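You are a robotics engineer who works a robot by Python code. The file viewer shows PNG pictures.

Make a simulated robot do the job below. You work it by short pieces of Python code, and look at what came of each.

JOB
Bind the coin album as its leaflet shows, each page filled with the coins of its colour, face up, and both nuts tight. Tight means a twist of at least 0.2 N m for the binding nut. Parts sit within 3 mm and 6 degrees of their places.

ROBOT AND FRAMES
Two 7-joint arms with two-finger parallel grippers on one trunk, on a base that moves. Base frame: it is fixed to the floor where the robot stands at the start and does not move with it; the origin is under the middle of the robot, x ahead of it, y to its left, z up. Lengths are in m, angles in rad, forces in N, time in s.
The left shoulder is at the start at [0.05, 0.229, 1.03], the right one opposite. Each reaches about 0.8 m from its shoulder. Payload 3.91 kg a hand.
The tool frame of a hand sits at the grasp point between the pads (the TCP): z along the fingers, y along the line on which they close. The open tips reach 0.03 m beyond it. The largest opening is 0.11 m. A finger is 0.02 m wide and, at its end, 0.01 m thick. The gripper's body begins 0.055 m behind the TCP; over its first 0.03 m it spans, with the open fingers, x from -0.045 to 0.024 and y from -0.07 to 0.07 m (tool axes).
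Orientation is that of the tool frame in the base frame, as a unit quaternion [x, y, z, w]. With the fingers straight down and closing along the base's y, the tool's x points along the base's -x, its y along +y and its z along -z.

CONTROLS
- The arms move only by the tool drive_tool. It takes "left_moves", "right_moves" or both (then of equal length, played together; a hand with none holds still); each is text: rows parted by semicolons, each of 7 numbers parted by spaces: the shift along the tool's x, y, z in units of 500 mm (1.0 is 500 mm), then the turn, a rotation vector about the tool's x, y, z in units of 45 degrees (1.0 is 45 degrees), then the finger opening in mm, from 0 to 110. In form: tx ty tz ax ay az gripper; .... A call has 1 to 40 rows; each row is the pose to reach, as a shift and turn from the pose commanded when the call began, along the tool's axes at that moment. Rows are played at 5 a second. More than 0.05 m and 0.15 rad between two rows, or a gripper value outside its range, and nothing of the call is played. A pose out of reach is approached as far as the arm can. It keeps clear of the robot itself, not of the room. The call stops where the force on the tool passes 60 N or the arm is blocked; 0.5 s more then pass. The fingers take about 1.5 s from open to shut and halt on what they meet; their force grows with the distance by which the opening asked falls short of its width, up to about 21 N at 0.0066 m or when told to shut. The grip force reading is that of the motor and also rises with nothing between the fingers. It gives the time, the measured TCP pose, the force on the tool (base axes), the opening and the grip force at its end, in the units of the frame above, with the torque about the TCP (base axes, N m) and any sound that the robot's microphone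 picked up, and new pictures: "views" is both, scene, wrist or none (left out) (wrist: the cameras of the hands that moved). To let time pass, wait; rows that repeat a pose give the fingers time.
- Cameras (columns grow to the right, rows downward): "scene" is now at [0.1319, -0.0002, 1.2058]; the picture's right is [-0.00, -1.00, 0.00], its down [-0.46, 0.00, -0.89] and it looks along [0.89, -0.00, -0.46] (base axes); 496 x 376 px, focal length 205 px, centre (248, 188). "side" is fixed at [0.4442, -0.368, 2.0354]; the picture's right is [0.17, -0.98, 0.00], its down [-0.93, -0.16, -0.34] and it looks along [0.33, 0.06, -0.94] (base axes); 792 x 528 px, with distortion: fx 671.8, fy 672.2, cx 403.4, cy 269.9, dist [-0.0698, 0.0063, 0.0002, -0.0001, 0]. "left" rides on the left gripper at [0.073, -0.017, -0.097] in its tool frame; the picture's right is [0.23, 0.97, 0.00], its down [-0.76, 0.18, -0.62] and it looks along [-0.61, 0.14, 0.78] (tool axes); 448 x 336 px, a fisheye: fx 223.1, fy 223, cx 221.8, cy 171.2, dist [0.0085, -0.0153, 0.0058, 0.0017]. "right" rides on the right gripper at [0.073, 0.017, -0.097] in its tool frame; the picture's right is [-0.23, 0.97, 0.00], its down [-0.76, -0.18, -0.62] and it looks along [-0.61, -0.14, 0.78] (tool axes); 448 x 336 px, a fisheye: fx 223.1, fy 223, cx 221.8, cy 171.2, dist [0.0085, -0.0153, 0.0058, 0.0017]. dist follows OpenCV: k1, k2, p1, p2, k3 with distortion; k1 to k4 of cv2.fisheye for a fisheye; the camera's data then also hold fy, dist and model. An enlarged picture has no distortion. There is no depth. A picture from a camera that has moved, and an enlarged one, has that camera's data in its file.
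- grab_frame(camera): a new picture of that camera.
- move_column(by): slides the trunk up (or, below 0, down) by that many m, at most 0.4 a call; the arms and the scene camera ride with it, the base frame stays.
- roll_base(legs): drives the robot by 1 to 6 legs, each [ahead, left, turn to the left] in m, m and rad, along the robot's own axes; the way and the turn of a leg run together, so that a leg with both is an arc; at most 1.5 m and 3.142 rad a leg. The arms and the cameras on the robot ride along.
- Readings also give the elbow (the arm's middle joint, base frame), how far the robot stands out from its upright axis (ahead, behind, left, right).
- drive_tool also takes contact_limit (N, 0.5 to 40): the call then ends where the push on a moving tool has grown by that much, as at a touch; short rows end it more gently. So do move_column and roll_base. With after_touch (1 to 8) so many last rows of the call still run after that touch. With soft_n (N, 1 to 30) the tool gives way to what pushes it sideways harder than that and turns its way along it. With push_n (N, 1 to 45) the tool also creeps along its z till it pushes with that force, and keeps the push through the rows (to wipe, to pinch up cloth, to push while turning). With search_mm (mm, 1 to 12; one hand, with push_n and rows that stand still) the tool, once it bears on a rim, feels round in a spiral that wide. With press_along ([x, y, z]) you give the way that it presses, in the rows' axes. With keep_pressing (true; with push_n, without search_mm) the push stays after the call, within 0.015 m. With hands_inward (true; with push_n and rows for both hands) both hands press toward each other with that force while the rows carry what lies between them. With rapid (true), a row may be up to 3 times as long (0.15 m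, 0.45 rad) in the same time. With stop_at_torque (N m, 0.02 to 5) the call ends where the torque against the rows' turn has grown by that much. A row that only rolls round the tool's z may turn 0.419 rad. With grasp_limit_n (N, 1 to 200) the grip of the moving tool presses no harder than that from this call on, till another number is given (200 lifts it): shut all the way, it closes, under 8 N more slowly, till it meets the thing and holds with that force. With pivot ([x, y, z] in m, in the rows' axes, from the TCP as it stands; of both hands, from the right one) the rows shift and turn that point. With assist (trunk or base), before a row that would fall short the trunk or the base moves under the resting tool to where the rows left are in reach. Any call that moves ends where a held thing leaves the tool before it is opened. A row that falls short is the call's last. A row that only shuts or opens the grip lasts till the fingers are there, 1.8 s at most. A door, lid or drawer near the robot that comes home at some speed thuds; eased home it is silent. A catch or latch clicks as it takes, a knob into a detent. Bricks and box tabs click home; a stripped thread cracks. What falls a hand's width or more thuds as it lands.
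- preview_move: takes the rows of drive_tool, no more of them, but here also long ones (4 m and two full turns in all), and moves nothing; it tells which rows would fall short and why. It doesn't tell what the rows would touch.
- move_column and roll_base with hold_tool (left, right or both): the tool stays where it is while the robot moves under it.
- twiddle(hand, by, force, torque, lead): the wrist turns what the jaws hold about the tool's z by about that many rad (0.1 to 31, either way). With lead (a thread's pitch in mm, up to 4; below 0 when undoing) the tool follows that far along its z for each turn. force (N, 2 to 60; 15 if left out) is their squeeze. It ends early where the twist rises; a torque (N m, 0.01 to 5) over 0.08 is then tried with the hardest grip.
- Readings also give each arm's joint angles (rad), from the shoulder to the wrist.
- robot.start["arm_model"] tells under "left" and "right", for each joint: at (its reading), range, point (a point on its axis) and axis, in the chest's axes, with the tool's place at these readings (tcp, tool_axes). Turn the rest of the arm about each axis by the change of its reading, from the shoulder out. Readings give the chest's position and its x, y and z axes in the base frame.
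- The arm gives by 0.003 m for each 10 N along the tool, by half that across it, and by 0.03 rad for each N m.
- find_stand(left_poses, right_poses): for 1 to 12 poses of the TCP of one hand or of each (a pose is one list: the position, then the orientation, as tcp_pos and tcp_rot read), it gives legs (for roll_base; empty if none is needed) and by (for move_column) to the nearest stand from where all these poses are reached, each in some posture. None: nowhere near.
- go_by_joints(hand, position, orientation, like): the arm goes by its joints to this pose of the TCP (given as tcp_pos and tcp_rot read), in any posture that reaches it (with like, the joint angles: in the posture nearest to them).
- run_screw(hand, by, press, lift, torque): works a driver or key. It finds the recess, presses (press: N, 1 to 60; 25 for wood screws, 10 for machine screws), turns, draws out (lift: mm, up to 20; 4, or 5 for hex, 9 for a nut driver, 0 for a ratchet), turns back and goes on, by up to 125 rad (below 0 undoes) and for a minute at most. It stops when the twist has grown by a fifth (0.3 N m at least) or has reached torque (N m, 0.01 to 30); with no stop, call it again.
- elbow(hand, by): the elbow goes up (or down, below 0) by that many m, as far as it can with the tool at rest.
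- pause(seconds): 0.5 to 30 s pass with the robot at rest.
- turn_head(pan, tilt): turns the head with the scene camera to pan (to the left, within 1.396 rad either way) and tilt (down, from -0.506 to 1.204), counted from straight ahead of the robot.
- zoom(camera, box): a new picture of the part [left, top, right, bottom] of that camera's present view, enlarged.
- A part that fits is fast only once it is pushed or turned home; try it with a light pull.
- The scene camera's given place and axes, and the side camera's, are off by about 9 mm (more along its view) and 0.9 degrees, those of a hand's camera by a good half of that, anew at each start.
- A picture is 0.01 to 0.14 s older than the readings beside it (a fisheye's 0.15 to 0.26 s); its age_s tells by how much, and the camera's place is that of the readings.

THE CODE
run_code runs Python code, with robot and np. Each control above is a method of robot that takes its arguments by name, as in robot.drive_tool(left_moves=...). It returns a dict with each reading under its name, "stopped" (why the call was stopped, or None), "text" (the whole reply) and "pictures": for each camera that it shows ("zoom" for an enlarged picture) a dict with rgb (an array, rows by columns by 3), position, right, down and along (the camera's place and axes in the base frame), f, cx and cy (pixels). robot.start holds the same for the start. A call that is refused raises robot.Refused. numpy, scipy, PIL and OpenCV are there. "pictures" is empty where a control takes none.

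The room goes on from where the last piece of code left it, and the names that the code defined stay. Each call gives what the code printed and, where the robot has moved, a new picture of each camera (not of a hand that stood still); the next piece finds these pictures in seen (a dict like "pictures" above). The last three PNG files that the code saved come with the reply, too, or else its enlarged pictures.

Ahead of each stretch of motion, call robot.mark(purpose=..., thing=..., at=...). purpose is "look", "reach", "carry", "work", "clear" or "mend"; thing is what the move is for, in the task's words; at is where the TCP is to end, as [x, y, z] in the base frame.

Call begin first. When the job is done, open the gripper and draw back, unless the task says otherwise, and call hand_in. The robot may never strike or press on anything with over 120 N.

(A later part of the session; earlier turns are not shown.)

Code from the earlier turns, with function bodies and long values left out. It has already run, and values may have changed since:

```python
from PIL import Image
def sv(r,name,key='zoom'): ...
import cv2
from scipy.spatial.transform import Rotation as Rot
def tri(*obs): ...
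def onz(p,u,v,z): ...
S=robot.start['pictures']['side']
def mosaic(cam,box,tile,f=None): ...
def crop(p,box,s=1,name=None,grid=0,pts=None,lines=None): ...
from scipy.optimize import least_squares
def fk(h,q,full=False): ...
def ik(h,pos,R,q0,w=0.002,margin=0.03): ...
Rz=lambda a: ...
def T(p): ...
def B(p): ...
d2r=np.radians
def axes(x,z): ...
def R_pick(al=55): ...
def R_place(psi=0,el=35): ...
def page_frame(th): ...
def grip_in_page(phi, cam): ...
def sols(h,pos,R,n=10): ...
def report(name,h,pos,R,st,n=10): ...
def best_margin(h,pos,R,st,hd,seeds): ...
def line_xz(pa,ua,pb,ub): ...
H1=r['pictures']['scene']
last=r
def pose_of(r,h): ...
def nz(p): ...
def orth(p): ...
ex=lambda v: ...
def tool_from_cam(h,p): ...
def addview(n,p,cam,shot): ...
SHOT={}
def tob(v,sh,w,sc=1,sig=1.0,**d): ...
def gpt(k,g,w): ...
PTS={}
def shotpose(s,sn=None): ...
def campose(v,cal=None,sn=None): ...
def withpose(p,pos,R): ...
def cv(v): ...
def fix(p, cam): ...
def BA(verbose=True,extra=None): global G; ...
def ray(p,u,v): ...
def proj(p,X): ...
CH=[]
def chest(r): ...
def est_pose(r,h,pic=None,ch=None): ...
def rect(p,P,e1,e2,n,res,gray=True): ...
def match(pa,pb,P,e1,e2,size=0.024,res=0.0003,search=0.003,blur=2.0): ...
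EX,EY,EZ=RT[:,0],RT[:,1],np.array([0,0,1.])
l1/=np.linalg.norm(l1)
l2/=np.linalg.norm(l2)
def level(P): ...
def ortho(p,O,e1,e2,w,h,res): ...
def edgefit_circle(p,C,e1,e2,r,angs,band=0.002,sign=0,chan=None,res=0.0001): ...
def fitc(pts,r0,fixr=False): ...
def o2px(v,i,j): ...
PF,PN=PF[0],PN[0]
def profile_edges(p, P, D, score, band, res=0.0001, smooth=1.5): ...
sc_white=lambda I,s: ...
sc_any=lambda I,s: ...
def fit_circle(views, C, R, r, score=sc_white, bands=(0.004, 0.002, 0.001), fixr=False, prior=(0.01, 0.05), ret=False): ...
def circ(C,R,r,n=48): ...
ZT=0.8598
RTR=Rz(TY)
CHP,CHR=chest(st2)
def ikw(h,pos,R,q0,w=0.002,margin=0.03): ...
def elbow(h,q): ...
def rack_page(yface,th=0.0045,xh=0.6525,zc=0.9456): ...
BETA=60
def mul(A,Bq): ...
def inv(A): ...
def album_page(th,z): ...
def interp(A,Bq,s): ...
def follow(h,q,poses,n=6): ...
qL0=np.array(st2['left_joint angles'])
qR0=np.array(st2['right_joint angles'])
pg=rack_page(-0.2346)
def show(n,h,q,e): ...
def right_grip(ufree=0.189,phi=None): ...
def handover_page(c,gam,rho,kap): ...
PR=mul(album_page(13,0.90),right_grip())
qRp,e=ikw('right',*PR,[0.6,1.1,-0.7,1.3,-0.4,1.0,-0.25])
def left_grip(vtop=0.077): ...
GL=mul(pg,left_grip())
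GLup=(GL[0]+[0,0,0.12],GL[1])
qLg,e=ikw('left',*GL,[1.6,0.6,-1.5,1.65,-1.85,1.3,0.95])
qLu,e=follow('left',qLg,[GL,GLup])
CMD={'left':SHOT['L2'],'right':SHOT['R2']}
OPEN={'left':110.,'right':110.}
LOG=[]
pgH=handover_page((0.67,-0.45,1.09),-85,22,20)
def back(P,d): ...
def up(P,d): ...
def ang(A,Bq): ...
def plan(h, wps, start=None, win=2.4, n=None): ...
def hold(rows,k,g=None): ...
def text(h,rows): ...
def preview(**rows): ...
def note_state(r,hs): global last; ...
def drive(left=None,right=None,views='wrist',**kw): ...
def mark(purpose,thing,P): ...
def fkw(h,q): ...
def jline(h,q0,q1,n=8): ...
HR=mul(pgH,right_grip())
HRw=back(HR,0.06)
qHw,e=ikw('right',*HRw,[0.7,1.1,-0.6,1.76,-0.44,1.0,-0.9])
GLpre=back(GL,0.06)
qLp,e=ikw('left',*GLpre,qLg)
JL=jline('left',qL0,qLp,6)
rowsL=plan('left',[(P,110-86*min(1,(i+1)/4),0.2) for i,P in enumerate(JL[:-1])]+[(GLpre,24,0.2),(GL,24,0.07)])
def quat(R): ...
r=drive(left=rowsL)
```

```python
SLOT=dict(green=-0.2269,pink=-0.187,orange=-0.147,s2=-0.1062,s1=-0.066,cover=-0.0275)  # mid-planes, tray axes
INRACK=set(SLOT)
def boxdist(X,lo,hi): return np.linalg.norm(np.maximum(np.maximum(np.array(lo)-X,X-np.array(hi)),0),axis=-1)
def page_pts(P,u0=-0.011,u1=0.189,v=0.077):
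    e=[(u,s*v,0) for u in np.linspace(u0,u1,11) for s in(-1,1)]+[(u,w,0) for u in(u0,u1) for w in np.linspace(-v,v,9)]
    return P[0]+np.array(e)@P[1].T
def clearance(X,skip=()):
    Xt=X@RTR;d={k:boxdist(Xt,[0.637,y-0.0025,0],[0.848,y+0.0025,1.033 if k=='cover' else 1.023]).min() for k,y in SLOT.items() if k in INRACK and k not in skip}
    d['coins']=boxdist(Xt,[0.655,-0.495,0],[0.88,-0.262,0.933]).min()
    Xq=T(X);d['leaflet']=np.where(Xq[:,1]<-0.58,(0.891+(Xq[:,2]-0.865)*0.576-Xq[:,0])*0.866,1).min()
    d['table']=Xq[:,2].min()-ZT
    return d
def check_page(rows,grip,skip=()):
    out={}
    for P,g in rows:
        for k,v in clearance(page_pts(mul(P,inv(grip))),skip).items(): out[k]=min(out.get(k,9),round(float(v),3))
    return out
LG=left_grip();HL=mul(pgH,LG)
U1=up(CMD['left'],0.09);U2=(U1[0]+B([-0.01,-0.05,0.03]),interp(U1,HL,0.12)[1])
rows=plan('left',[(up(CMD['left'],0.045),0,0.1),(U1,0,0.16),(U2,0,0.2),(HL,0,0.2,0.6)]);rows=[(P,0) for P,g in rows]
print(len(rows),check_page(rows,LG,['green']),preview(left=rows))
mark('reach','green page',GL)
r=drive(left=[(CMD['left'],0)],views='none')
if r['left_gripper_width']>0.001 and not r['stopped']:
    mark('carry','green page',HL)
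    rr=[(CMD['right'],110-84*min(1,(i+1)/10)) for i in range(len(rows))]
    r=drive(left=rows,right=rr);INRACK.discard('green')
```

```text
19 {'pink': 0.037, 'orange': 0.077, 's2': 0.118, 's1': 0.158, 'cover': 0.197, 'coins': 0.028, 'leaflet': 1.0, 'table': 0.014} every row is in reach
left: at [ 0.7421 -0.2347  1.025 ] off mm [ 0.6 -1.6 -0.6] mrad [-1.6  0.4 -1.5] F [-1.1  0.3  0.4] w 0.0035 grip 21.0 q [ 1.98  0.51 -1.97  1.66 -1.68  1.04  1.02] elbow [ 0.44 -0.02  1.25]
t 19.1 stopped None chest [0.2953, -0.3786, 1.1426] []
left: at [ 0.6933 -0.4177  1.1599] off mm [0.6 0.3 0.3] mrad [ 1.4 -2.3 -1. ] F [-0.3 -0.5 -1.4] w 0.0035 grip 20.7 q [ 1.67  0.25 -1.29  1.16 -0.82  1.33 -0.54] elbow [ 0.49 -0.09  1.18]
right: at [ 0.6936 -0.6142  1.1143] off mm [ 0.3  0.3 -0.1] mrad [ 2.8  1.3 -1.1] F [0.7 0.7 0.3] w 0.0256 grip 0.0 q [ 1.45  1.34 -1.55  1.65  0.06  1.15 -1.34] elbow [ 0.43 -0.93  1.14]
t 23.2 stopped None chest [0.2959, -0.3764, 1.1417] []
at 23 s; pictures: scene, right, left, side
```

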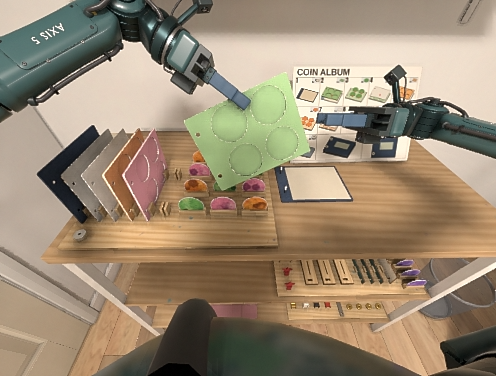

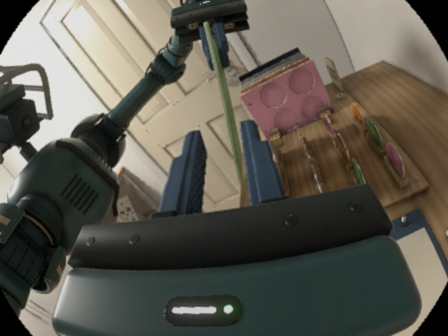

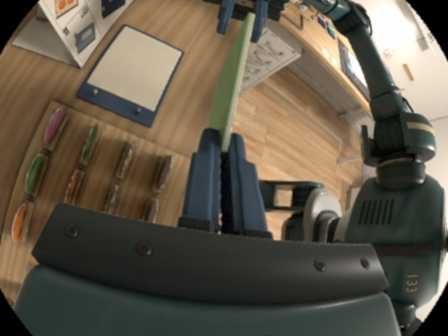

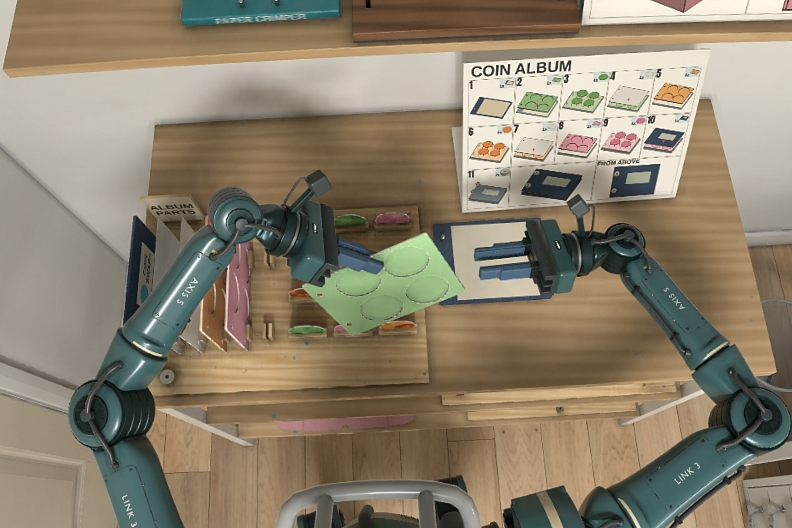

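```python
LF=[k for k in PTS if k.startswith('lf') and k.endswith('*')]
STAT=[(k,l1,l2,0.034) for k in LF]+[(k,EX,EY,0.016) for k in('A*','B*','C*','D*','Gs*')]+[(k,EX,EY,0.02) for k in('tb1*','tb2*','tb3*')]
HEAD=campose('sc2');HEADZ=1.1377
def relocate(p,P0,ref='sc2',sig=(0.0007,0.0007,0.003,0.0007),stat=None,verbose=True,search=0.006):
    P=P0
    for it,se in enumerate((search,0.0015)):
        q=withpose(p,*P);X=[];U=[]
        for k,e1,e2,sz in stat or STAT:
            m=match(cv(ref),q,PTS[k],e1,e2,sz,search=se)
            if m and m[1]>0.85 and m[2]>0.1: X.append(PTS[k]);U.append(proj(q,m[0])[0])
        if len(X)<3: print('relocate: only',len(X));return P
        X=np.array(X);U=np.array(U)
        def f(x): return np.r_[((proj(withpose(p,P0[0]+x[:3],ex(x[3:])@P0[1]),X)-U)/0.25).ravel(),x/np.array([sig[0],sig[1],sig[2]]+[sig[3]]*3)]
        s=least_squares(f,np.zeros(6),loss='soft_l1',x_scale=1e-3);P=(P0[0]+s.x[:3],ex(s.x[3:])@P0[1])
    if verbose: print('relocate',len(X),'shift mm',np.round(T(s.x[:3])*1e3,2),'mrad',np.round(s.x[3:]*1e3,2),'px %.2f'%(0.25*np.median(np.abs(s.fun[:-6]))))
    return P
def rehead():
    global HEAD
    m1=mosaic('scene',[292,80,400,165],(110,84));m2=mosaic('scene',[150,190,345,250],(110,84))
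    both=merge([m1,m2]);HEAD=relocate(both,HEAD)
def merge(T_):
    f=T_[0]['f'];e=np.array([[(-p['cx'])/p['f'],(-p['cy'])/p['f'],(p['rgb'].shape[1]-p['cx'])/p['f'],(p['rgb'].shape[0]-p['cy'])/p['f']] for p in T_])
    x0,y0,x1,y1=e[:,0].min(),e[:,1].min(),e[:,2].max(),e[:,3].max();W,H=int((x1-x0)*f),int((y1-y0)*f);out=np.zeros((H,W,3),np.uint8)
    for p in T_:
        s=f/p['f'];M=np.array([[s,0,-x0*f-s*p['cx']+.5*s-.5],[0,s,-y0*f-s*p['cy']+.5*s-.5]]);I=cv2.warpAffine(p['rgb'],M,(W,H),flags=cv2.INTER_CUBIC);m=cv2.erode((I.sum(2)>0).astype(np.uint8),np.ones((5,5)))>0;out[m]=I[m]
    q=dict(T_[0]);q.update(rgb=out,cx=-x0*f,cy=-y0*f);return q
HEAD=(HEAD[0]+[0,0,0.0043],HEAD[1]);rehead()
SIDE=campose('side0')
def shot(cam,X,pad=8):
    base=withpose(S,*SIDE) if cam=='side' else withpose(H1,*HEAD)
    uv=proj(base,X);l,t=uv.min(0)-pad;r_,b_=uv.max(0)+pad;tw,th=(132,88) if cam=='side' else (83,63)
    if r_-l<tw: l=(l+r_-tw)/2;r_=l+tw*0.89
    if b_-t<th: t=(t+b_-th)/2;b_=t+th*0.89
    return withpose(mosaic(cam,[l,t,r_,b_],(tw,th)),*(SIDE if cam=='side' else HEAD))
pc=mul(CMD['left'],inv(LG));X=page_pts(pc)
vs,vh=shot('side',X),shot('scene',X)
Of=pc[0]+pc[1]@[-0.02,0.087,0.002]
ims=[ortho(v,Of,pc[1][:,0],-pc[1][:,1],0.22,0.174,0.0003) for v in(vh,vs)]
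Image.fromarray(np.concatenate(ims,1)).save('m1.png')
```

```text
relocate 18 shift mm [ 0.34 -0.55  1.32] mrad [ 0.4   0.19 -0.23] px 0.03
at 23 s; pictures: m1.png
```

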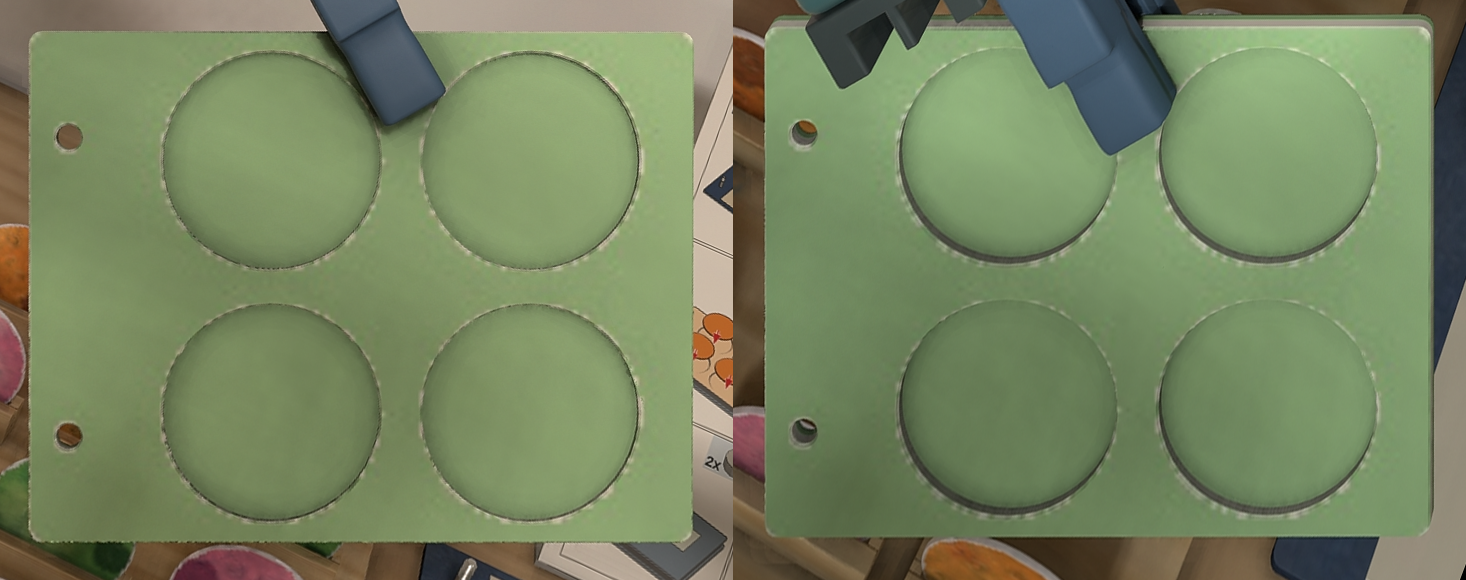

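```python
P=CMD['right'];Xg=P[0]+np.array([(x,y,z) for x in(-0.07,0.11) for y in(-0.08,0.08) for z in(-0.26,0.04)])@P[1].T
gs,gh_=shot('side',Xg,0),shot('scene',Xg,0)
def tbox(P,lo,hi):
    c=np.array([[x,y,z] for x in(lo[0],hi[0]) for y in(lo[1],hi[1]) for z in(lo[2],hi[2])])@P[1].T+P[0]
    return [c[[i,j]] for i in range(8) for j in range(i) if bin(i^j).count('1')==1]
E=tbox(P,(-0.045,-0.07,-0.085),(0.024,0.07,-0.055))+tbox(P,(-0.024,-0.0585,-0.125),(0.024,0.0585,-0.055))
crop(gs,[0,0,gs['rgb'].shape[1],gs['rgb'].shape[0]],0.8,'m1.png',lines=[proj(gs,e) for e in E])
crop(gh_,[0,0,gh_['rgb'].shape[1],gh_['rgb'].shape[0]],1.0,'m2.png',lines=[proj(gh_,e) for e in E])
```

```text
Traceback (most recent call last):
  File "code31", line 2, in <module>
    gs,gh_=shot('side',Xg,0),shot('scene',Xg,0)
                             ~~~~^^^^^^^^^^^^^^
  File "code30", line 34, in shot
    return withpose(mosaic(cam,[l,t,r_,b_],(tw,th)),*(SIDE if cam=='side' else HEAD))
                    ~~~~~~^^^^^^^^^^^^^^^^^^^^^^^^^
  File "code6", line 7, in mosaic
    T=[robot.zoom(camera=cam,box=[int(x),int(y),int(x)+tw,int(y)+th])['pictures']['zoom'] for y in ys for x in xs]
       ~~~~~~~~~~^^^^^^^^^^^^^^^^^^^^^^^^^^^^^^^^^^^^^^^^^^^^^^^^^^^^
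Refused: 538 is not a number from 0 to 496
at 23 s; pictures: 196_zoom.png, 197_zoom.png, 198_zoom.png
```

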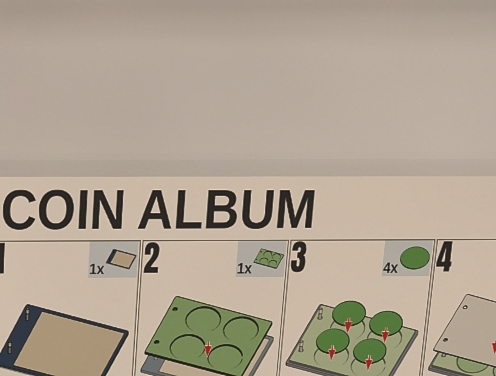

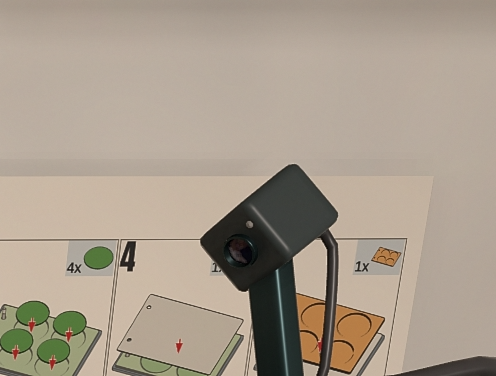

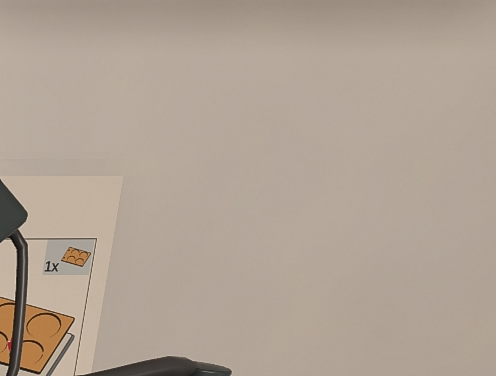

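```python
def shot(cam,X,pad=8):
    base=withpose(S,*SIDE) if cam=='side' else withpose(H1,*HEAD);Hh,Ww=base['rgb'].shape[:2]
    uv=proj(base,X);l,t=np.maximum(uv.min(0)-pad,0);r_,b_=np.minimum(uv.max(0)+pad,[Ww,Hh]);tw,th=(132,88) if cam=='side' else (83,63)
    if r_-l<tw: l=min(max((l+r_-tw)/2,0),Ww-tw);r_=l+tw*0.89
    if b_-t<th: t=min(max((t+b_-th)/2,0),Hh-th);b_=t+th*0.89
    return withpose(mosaic(cam,[l,t,r_,b_],(tw,th)),*(SIDE if cam=='side' else HEAD))
def full(p): return [0,0,p['rgb'].shape[1],p['rgb'].shape[0]]
def tbox(P,lo,hi):
    c=np.array([[x,y,z] for x in(lo[0],hi[0]) for y in(lo[1],hi[1]) for z in(lo[2],hi[2])])@P[1].T+P[0]
    return [c[[i,j]] for i in range(8) for j in range(i) if bin(i^j).count('1')==1]
P=CMD['right'];Xg=P[0]+np.array([(x,y,z) for x in(-0.07,0.11) for y in(-0.08,0.08) for z in(-0.26,0.04)])@P[1].T
gs,gh_=shot('side',Xg,0),shot('scene',Xg,0)
E=tbox(P,(-0.045,-0.07,-0.085),(0.024,0.07,-0.055))
crop(gs,full(gs),0.8,'m1.png',lines=[proj(gs,e) for e in E])
crop(gh_,full(gh_),1.0,'m2.png',lines=[proj(gh_,e) for e in E])
zl=fix(mosaic('left',[200,0,330,70],(75,75),f=900),'left');crop(zl,full(zl),1.0,'m3.png');
```

```text
at 23 s; pictures: m1.png, m2.png, m3.png
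```

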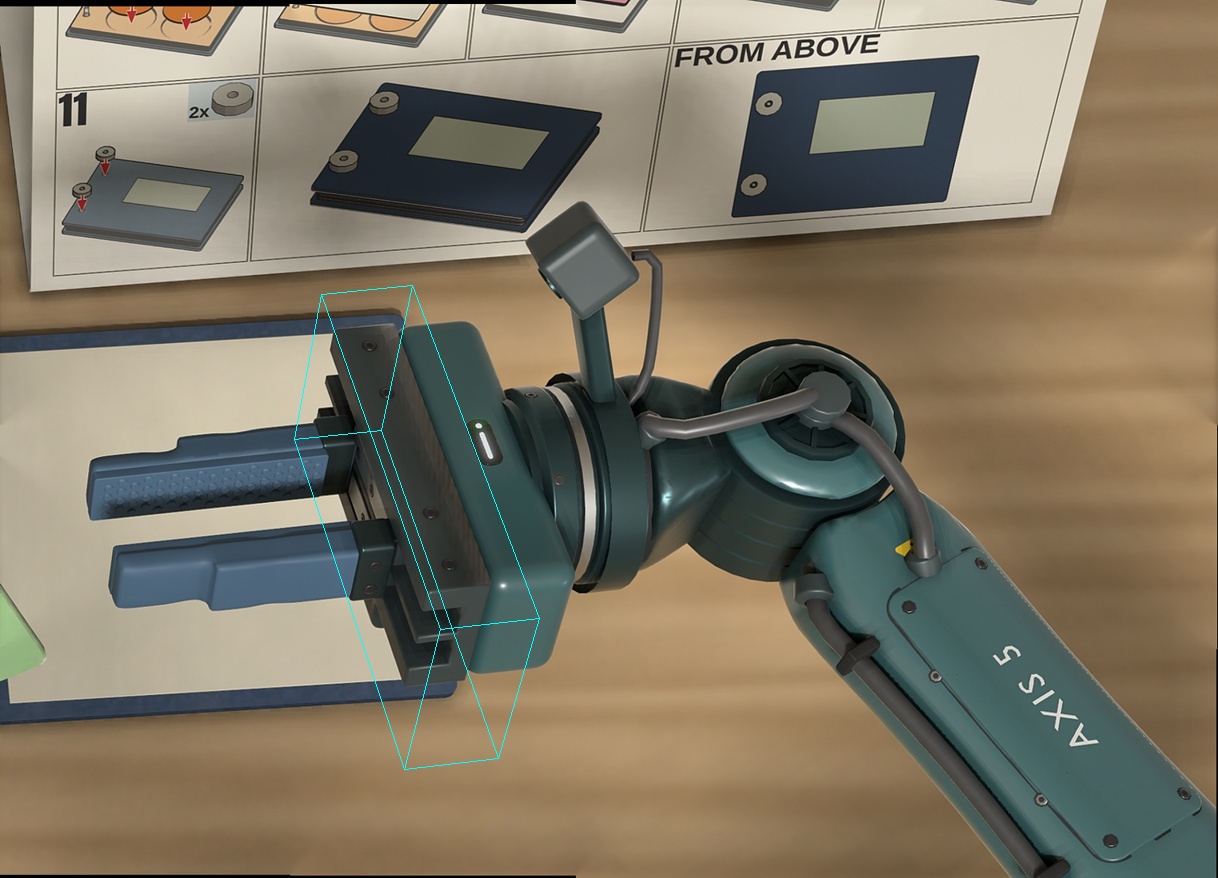

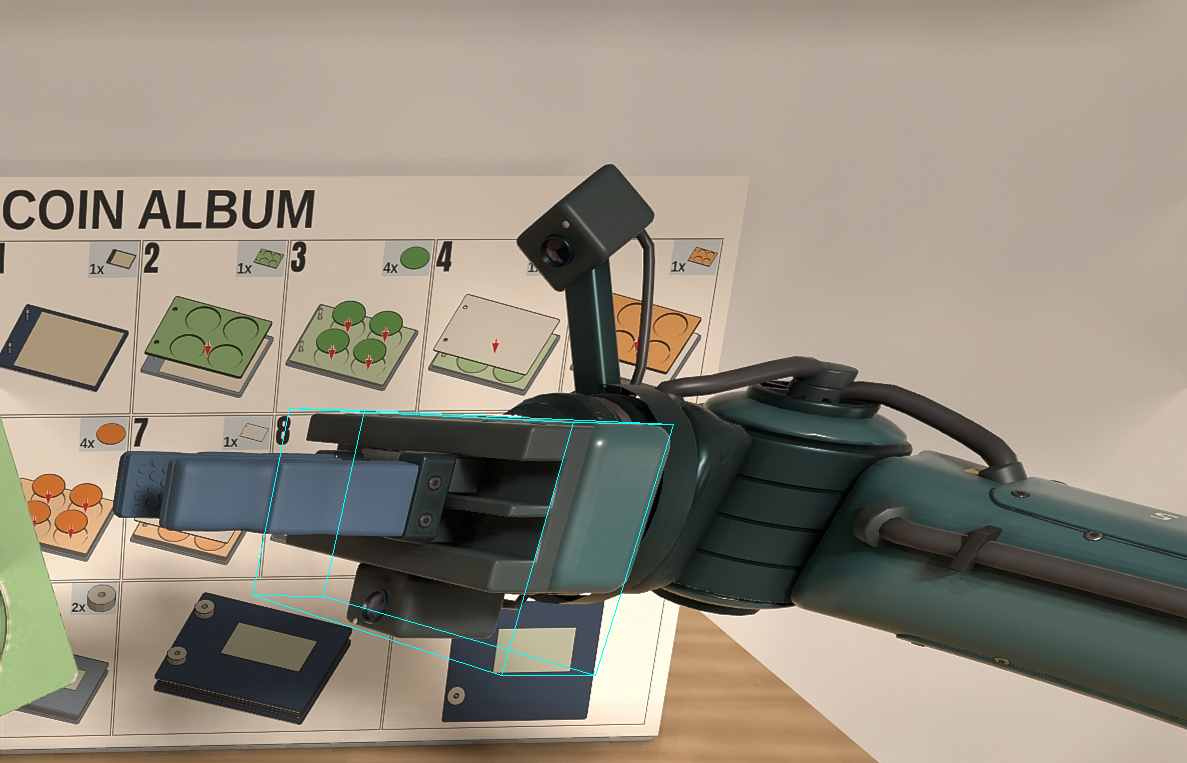

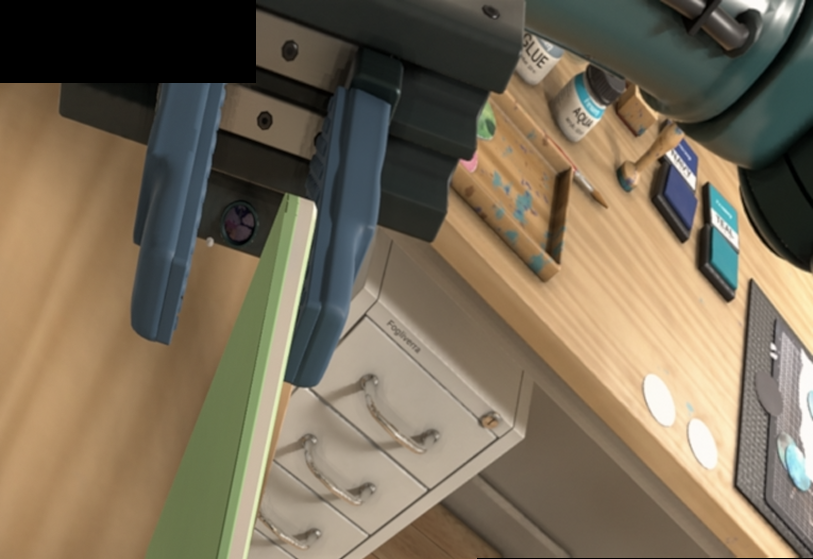

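```python
DIM=dict(page=dict(u0=-0.012,u1=0.188,v=0.077,t=0.0042),sheet=dict(u0=-0.012,u1=0.188,v=0.077,t=0.001),cover=dict(u0=-0.015,u1=0.194,v=0.082,t=0.004))
def outline(d,n=24):
    P=[];N=[]
    for s in(-1,1):
        for u in np.linspace(d['u0']+0.007,d['u1']-0.007,n): P.append([u,s*d['v'],0]);N.append([0,s,0])
    for u,s in((d['u0'],-1),(d['u1'],1)):
        for v in np.linspace(-d['v']+0.007,d['v']-0.007,n): P.append([u,v,0]);N.append([s,0,0])
    return np.array(P),np.array(N,float)
def fit_rect(views,P0,d,bands=(0.004,0.002,0.001,0.0008),prior=(0.005,0.02,0.02),free=False,mode='sil',verbose=True):
    P=P0;d=dict(d);keys=['u1','v','t']
    for band in bands:
        Pm,Nm=outline(d);data=[]
        for p in views:
            o=np.array(p['position']);Xw=P[0]+Pm@P[1].T;Nw=Nm@P[1].T
            wall=((o-Xw)*Nw).sum(1)>0;top=np.sign((o-P[0])@P[1][:,2])
            sg=np.where(wall,-top,top) if mode=='sil' else np.full(len(Pm),top)
            E,st=profile_edges(p,Xw+(sg*d['t']/2)[:,None]*P[1][:,2],Nw,sc_any,band);m=st>0.2*np.percentile(st,60)
            dd=E-o;dist=np.linalg.norm(dd,axis=1);dd/=dist[:,None];nn=np.cross(dd,np.cross(P[1][:,2],Nw));nn/=np.linalg.norm(nn,axis=1)[:,None]
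            data.append((o,nn[m],(p['f']/dist)[m],m,sg[m]))
        def f(x):
            Pp=(P[0]+x[:3],P[1]@ex(x[3:6]));d2=dict(d)
            for i,k in enumerate(keys): d2[k]+=x[6+i]
            Pm2,_=outline(d2);out=[]
            for o,nn,w,m,sg in data:
                Q=Pm2[m].copy();Q[:,2]=sg*d2['t']/2;out.append(((Pp[0]+Q@Pp[1].T-o)*nn).sum(1)*w)
            rv=Rot.from_matrix(P0[1].T@Pp[1]).as_rotvec()
            out+=[0.5*(Pp[0]-P0[0])/prior[0],0.5*rv/[prior[1],prior[1],prior[2]],x[6:]*(100 if free else 1e6)]
            return np.concatenate(out)
        s=least_squares(f,np.zeros(9),loss='cauchy',f_scale=0.6,x_scale=[1e-3]*3+[1e-2]*3+[1e-3]*3)
        P=(P[0]+s.x[:3],P[1]@ex(s.x[3:6]))
        if free:
            for i,k in enumerate(keys): d[k]+=s.x[6+i]
    e=np.abs(s.fun[:-9])
    if verbose: print('fit px %.2f inl %.2f'%(np.median(e),(e<1).mean()),'shift(page axes) mm',np.round((P[0]-P0[0])@P0[1]*1e3,2),'mrad',np.round(Rot.from_matrix(P0[1].T@P[1]).as_rotvec()*1e3,1),{k:round(v,4) for k,v in d.items()} if free else '')
    return P
def show_page(views,P,d,name,res=0.0003,holes=True):
    from PIL import ImageDraw
    ims=[]
    for v in views:
        O=P[0]+P[1]@[-0.025,0.092,d['t']/2];im=Image.fromarray(ortho(v,O,P[1][:,0],-P[1][:,1],0.228,0.184,res));dr=ImageDraw.Draw(im)
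        px=lambda u,w:((u+0.025)/res,(0.092-w)/res)
        for u in(d['u0'],d['u1']):
            for w in(-d['v'],d['v']): x,y=px(u,w);dr.line([(x-9,y),(x+9,y)],fill='red');dr.line([(x,y-9),(x,y+9)],fill='red')
        ims.append(np.array(im))
    top=np.concatenate(ims,1);hs=[]
    for v in views:
        for w in(0.045,-0.045):
            n=top.shape[1]//(2*len(views));rs=0.02/n;im=Image.fromarray(ortho(v,P[0]+P[1]@[-0.01,w+0.01,d['t']/2],P[1][:,0],-P[1][:,1],0.02001,0.02001,rs)).resize((n,n));dr=ImageDraw.Draw(im)
            for rr in(0.0038,): dr.ellipse([n/2-rr/rs,n/2-rr/rs,n/2+rr/rs,n/2+rr/rs],outline='red')
            hs.append(np.array(im))
    hs=np.concatenate(hs,1);Image.fromarray(np.concatenate([top[:,:hs.shape[1]],hs],0)).save(name)
pm=fit_rect([vh,vs],pc,DIM['page'],free=True)
pm=fit_rect([vh,vs],pc,DIM['page'])
show_page([vh,vs],pm,DIM['page'],'m1.png')
```

```text
fit px 0.25 inl 0.96 shift(page axes) mm [ 0.21  0.71 -1.14] mrad [ 0.2  1.9 -0.8] {'u0': -0.012, 'u1': np.float64(0.1884), 'v': np.float64(0.077), 't': np.float64(0.0028)}
fit px 0.34 inl 0.90 shift(page axes) mm [ 0.38  0.74 -1.35] mrad [ 7.9  1.2 -1.7]
at 23 s; pictures: m1.png
```

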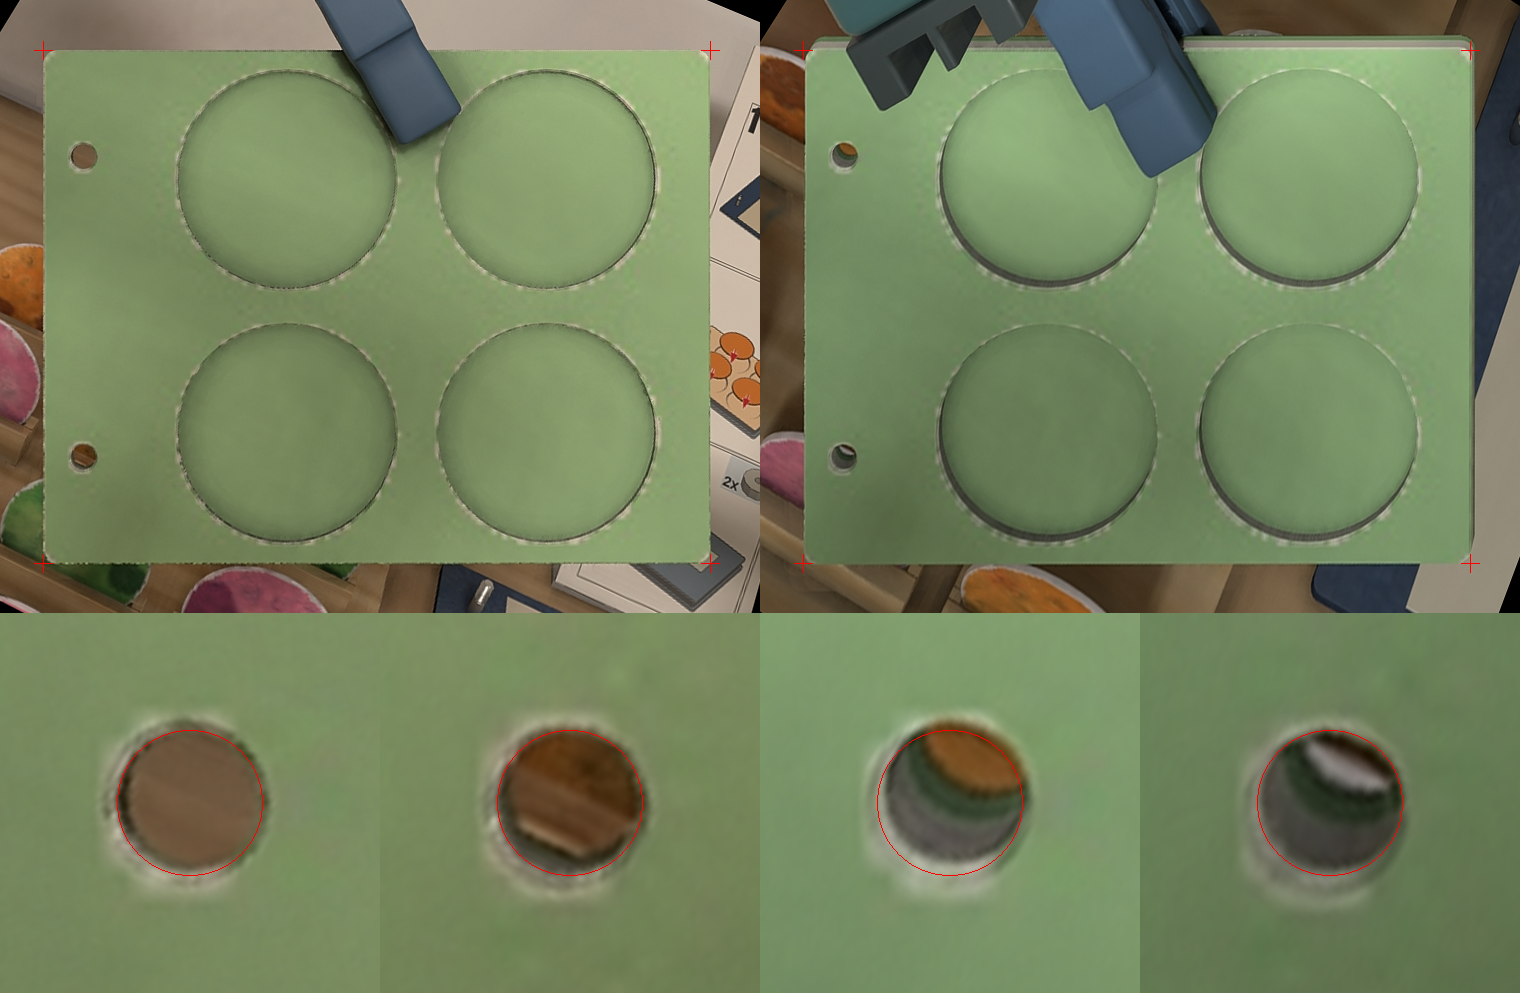

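```python
DIM['page']['t']=0.004
RG=right_grip(0.188)
pm2=(pm[0],pc[1]);HR=mul(pm2,RG);HR=(HR[0]+0.0004*pc[1][:,2],HR[1])
rows=plan('right',[(back(HR,0.025),20,0.1),(HR,16,0.07)]);rows=hold(rows,1,0)
mark('reach','green page (hand-over)',HR)
r=drive(right=rows)
print(T(r['left_wrist_force']),T(r['left_wrist_torque']),T(r['right_wrist_torque']))
```

```text
right: at [ 0.6895 -0.5534  1.1168] off mm [-0.6  0.4 -0.7] mrad [4.3 1.1 1.7] F [ 0.7 -0.5 -0.1] w 0.0037 grip 21.2 q [ 1.44  1.25 -1.52  1.74  0.06  0.97 -1.34] elbow [ 0.46 -0.91  1.13]
t 25.3 stopped None chest [0.2958, -0.3764, 1.1418] []
[-0.7691 -0.6392  0.5   ] [-0.0533 -0.0079 -0.06  ] [ 0.0028 -0.0315  0.06  ]
at 25 s; pictures: scene, right, side
```

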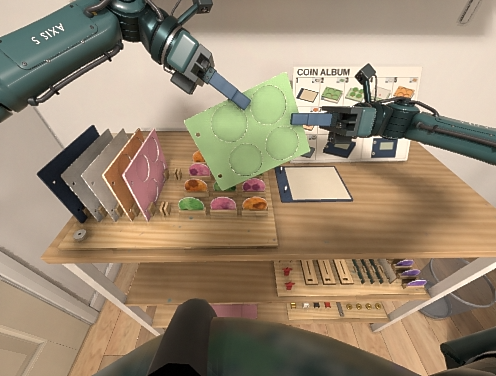

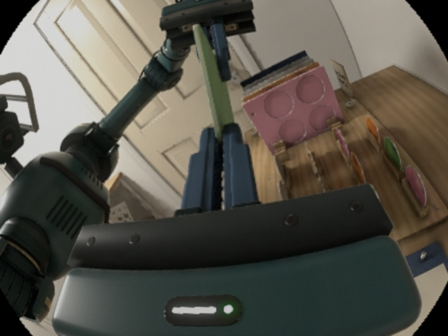

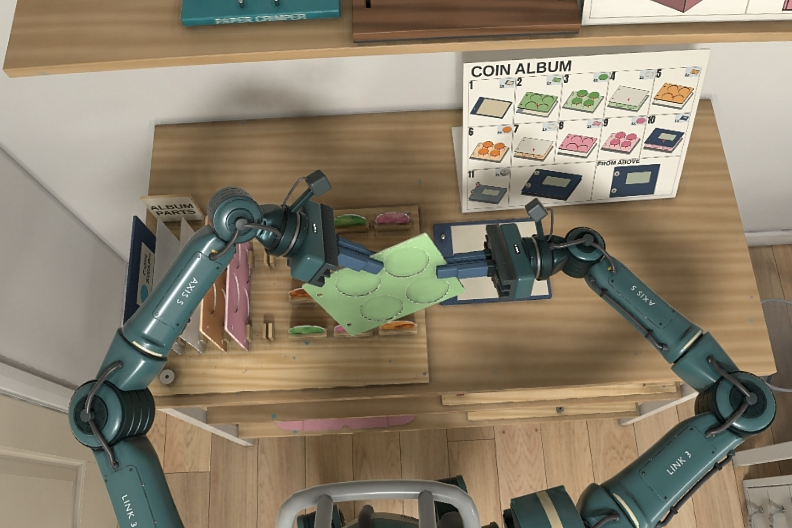

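```python
def rack_pose(k):
    R=RTR@np.stack([[1,0,0],[0,0,1],[0,-1,0]],1).astype(float)
    return RTR@np.array([0.6524 if k=='cover' else 0.6540,SLOT[k],0.9516 if k=='cover' else 0.9462]),R
def left_at(k): return mul(rack_pose(k),left_grip(0.082 if k=='cover' else 0.077))
TH=10
def pass_and_carry(nxt,grip,z=0.902,name='green page',go=True,end=None):
    A=CMD['left'];Lw=end or back(left_at(nxt),0.065)
    mid=interp(back(A,0.05),Lw,0.55);mid=(mid[0]+[0,0,0.025],mid[1])
    rl=[(A,12.),(A,22.)]
    keep=OPEN['left'];OPEN['left']=22.
    rl+=plan('left',[(back(A,0.05),24,0.12),(mid,24,0.2),(Lw,24,0.18)]);OPEN['left']=keep
    pre=mul(album_page(TH,z),grip);pre2=up(pre,0.07)
    rr=[(CMD['right'],0)]*4+plan('right',[(pre2,0,0.18,0.55),(up(pre,0.02),0,0.12),(pre,0,0.05)])
    print(len(rl),len(rr),check_page(rr,grip),'left tip min z',min((P[0]+0.03*P[1][:,2])[2] for P,g in rl))
    n=max(len(rl),len(rr));pv=preview(left=hold(rl,n-len(rl)),right=hold(rr,n-len(rr)));print(pv)
    if go and pv.startswith('every'):
        mark('carry',name,pre);return drive(left=rl,right=rr)
r=pass_and_carry('s2',RG)
rehead()
pc=mul(CMD['right'],inv(RG));X=page_pts(pc)
vs,vh=shot('side',X),shot('scene',X)
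pm=fit_rect([vh,vs],pc,DIM['page'])
show_page([vh,vs],pm,DIM['page'],'m1.png')
crop(vh,full(vh),1.5,'m2.png');
```

```text
18 23 {'pink': 0.162, 'orange': 0.198, 's2': 0.236, 's1': 0.272, 'cover': 0.306, 'coins': 0.043, 'leaflet': 0.042, 'table': 0.04} left tip min z 1.0564916512459888
every row is in reach
left: at [ 0.7108 -0.1122  1.0823] off mm [ 1.2 -0.  -0.2] mrad [-4.5 -2.   0.5] F [ 0.2 -0.5  0.5] w 0.0235 grip 0.1 q [ 1.97  0.87 -1.8   1.72 -1.63  1.19  0.7 ] elbow [0.37 0.05 1.23]
right: at [ 0.7761 -0.7514  0.9366] off mm [-0.9 -0.2  0.3] mrad [-5.9 -2.7  1.5] F [-0.1 -0.1  0.6] w 0.0036 grip 20.6 q [ 1.15  1.32 -1.65  1.24  0.18  1.02 -0.56] elbow [ 0.43 -0.93  1.11]
t 30.6 stopped None chest [0.2954, -0.3774, 1.1498] []
relocate 37 shift mm [0.05 0.08 6.77] mrad [-0.1  -0.04  0.04] px 0.02
fit px 0.18 inl 0.95 shift(page axes) mm [ 0.91 -0.85 -2.85] mrad [-12.3 -16.1   3. ]
at 31 s; pictures: scene, right, left, side, m1.png, m2.png
```

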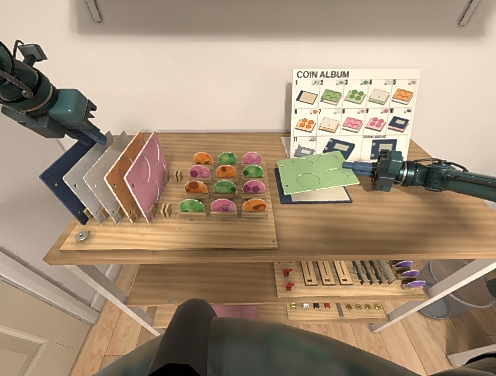

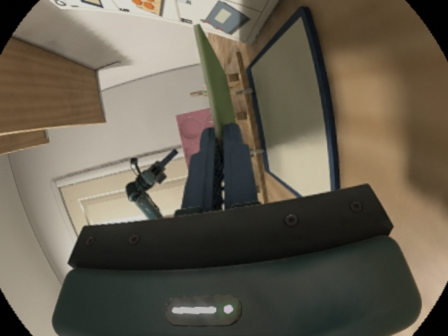

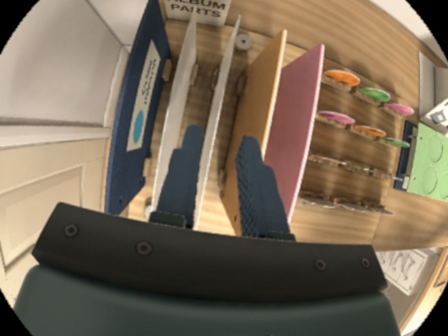

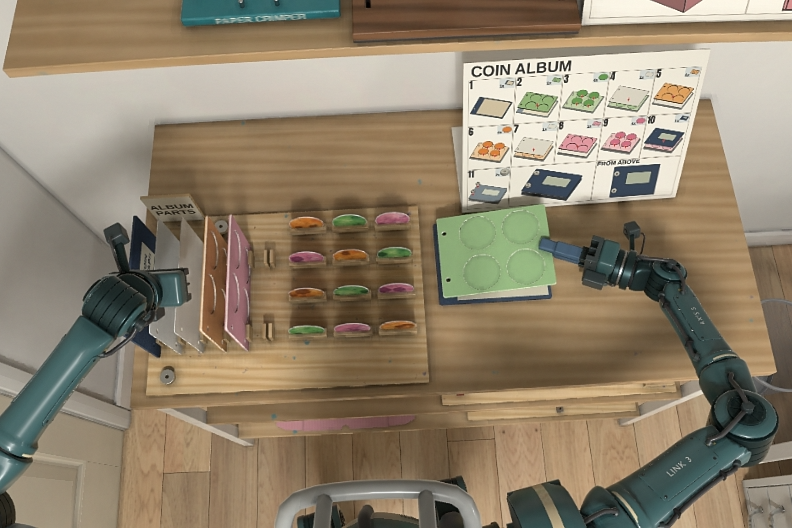

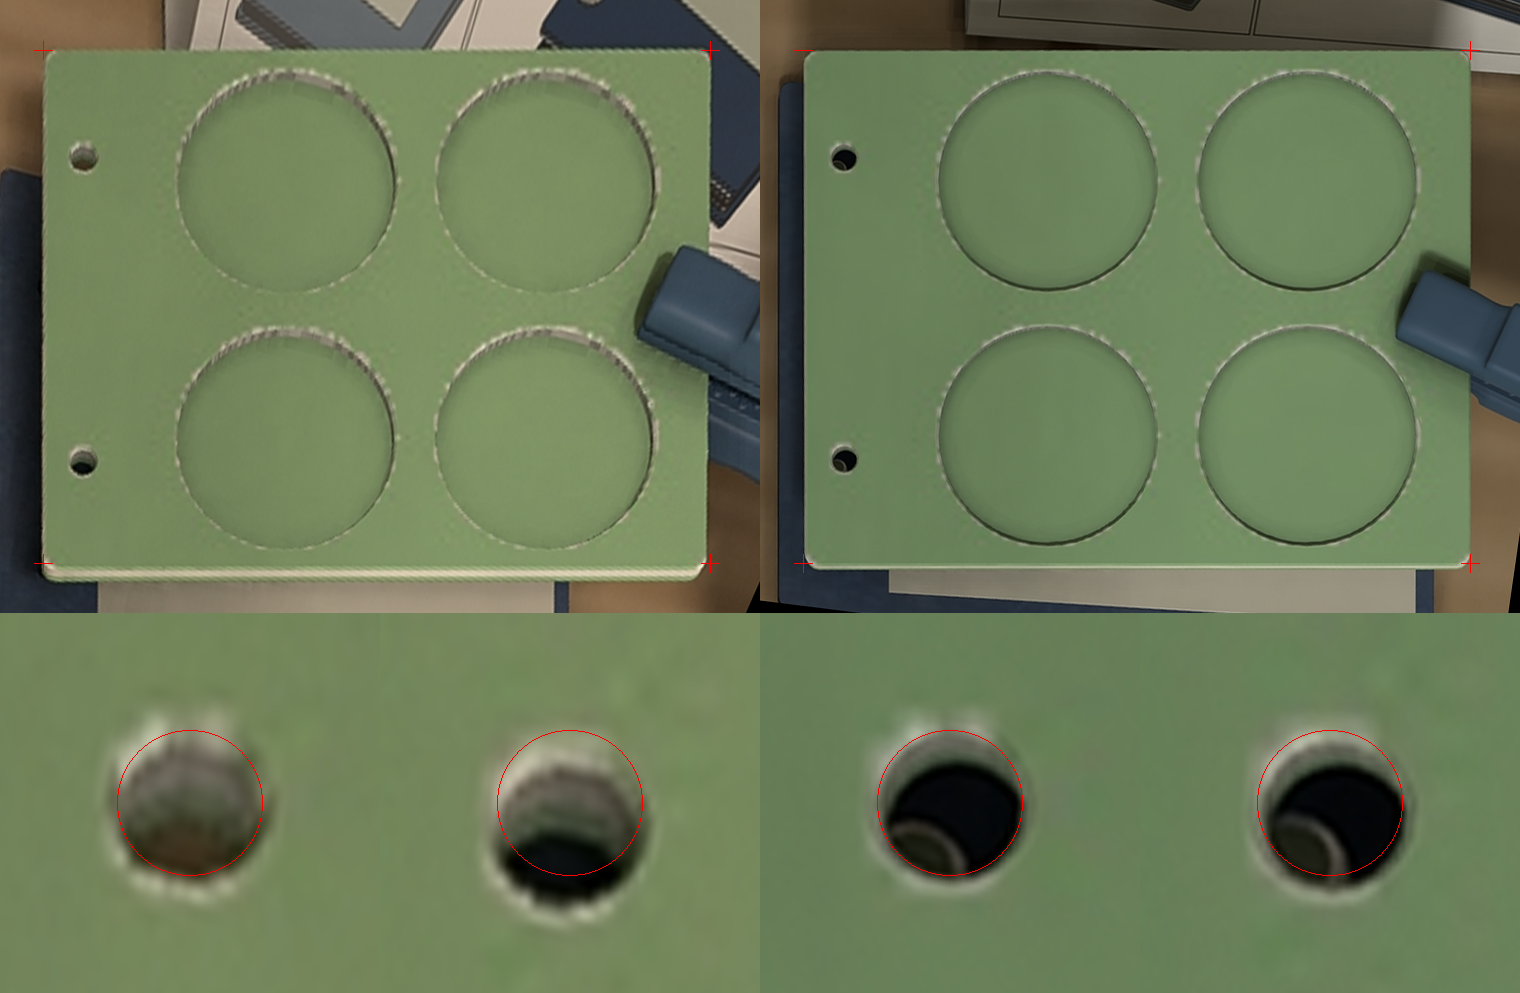

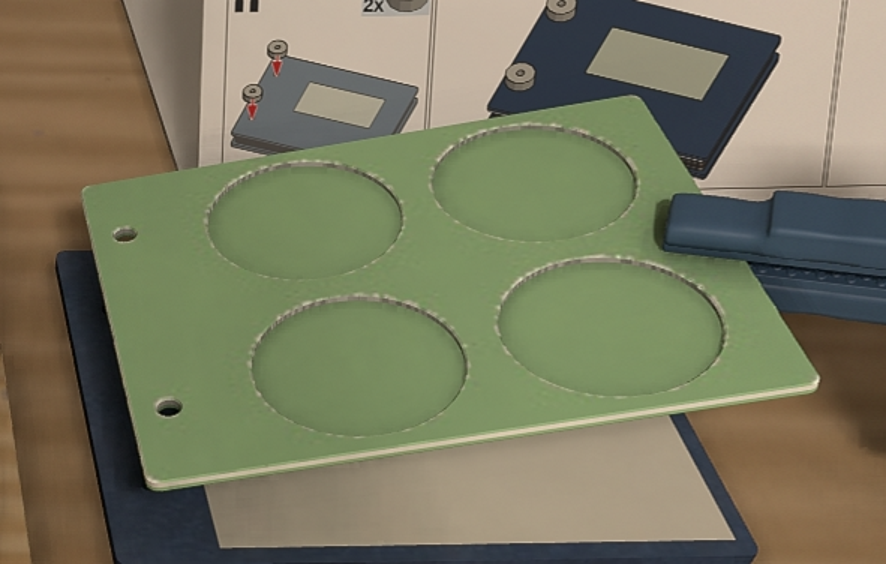

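```python
pm=fit_rect([vh,vs],pm,DIM['page'],mode='face',bands=(0.0025,0.0015,0.0008))
show_page([vh,vs],pm,DIM['page'],'m1.png')
def hole_err(pm):
    for nm,w,Pp in(('far',0.045,PF),('near',-0.045,PN)): print(nm,'hole - post top (table axes, mm)',np.round(T(pm[0]+pm[1]@[0,w,0]-Pp)*1e3,2))
    print('tilt deg %.2f roll deg %.2f'%(np.degrees(np.arcsin(pm[1][2,0])),np.degrees(np.arcsin(pm[1][2,1]))))
hole_err(pm)
zr=fix(mosaic('right',[190,15,300,215],(75,75),f=1200),'right');crop(zr,full(zr),0.8,'m2.png');
```

```text
fit px 0.18 inl 0.93 shift(page axes) mm [-0.11 -0.02 -1.92] mrad [25.4 -3.3 -1.2] 
far hole - post top (table axes, mm) [-0.65 -1.45  7.41]
near hole - post top (table axes, mm) [-1.15 -1.85  6.75]
tilt deg 11.11 roll deg 0.72
at 31 s; pictures: m1.png, m2.png
```

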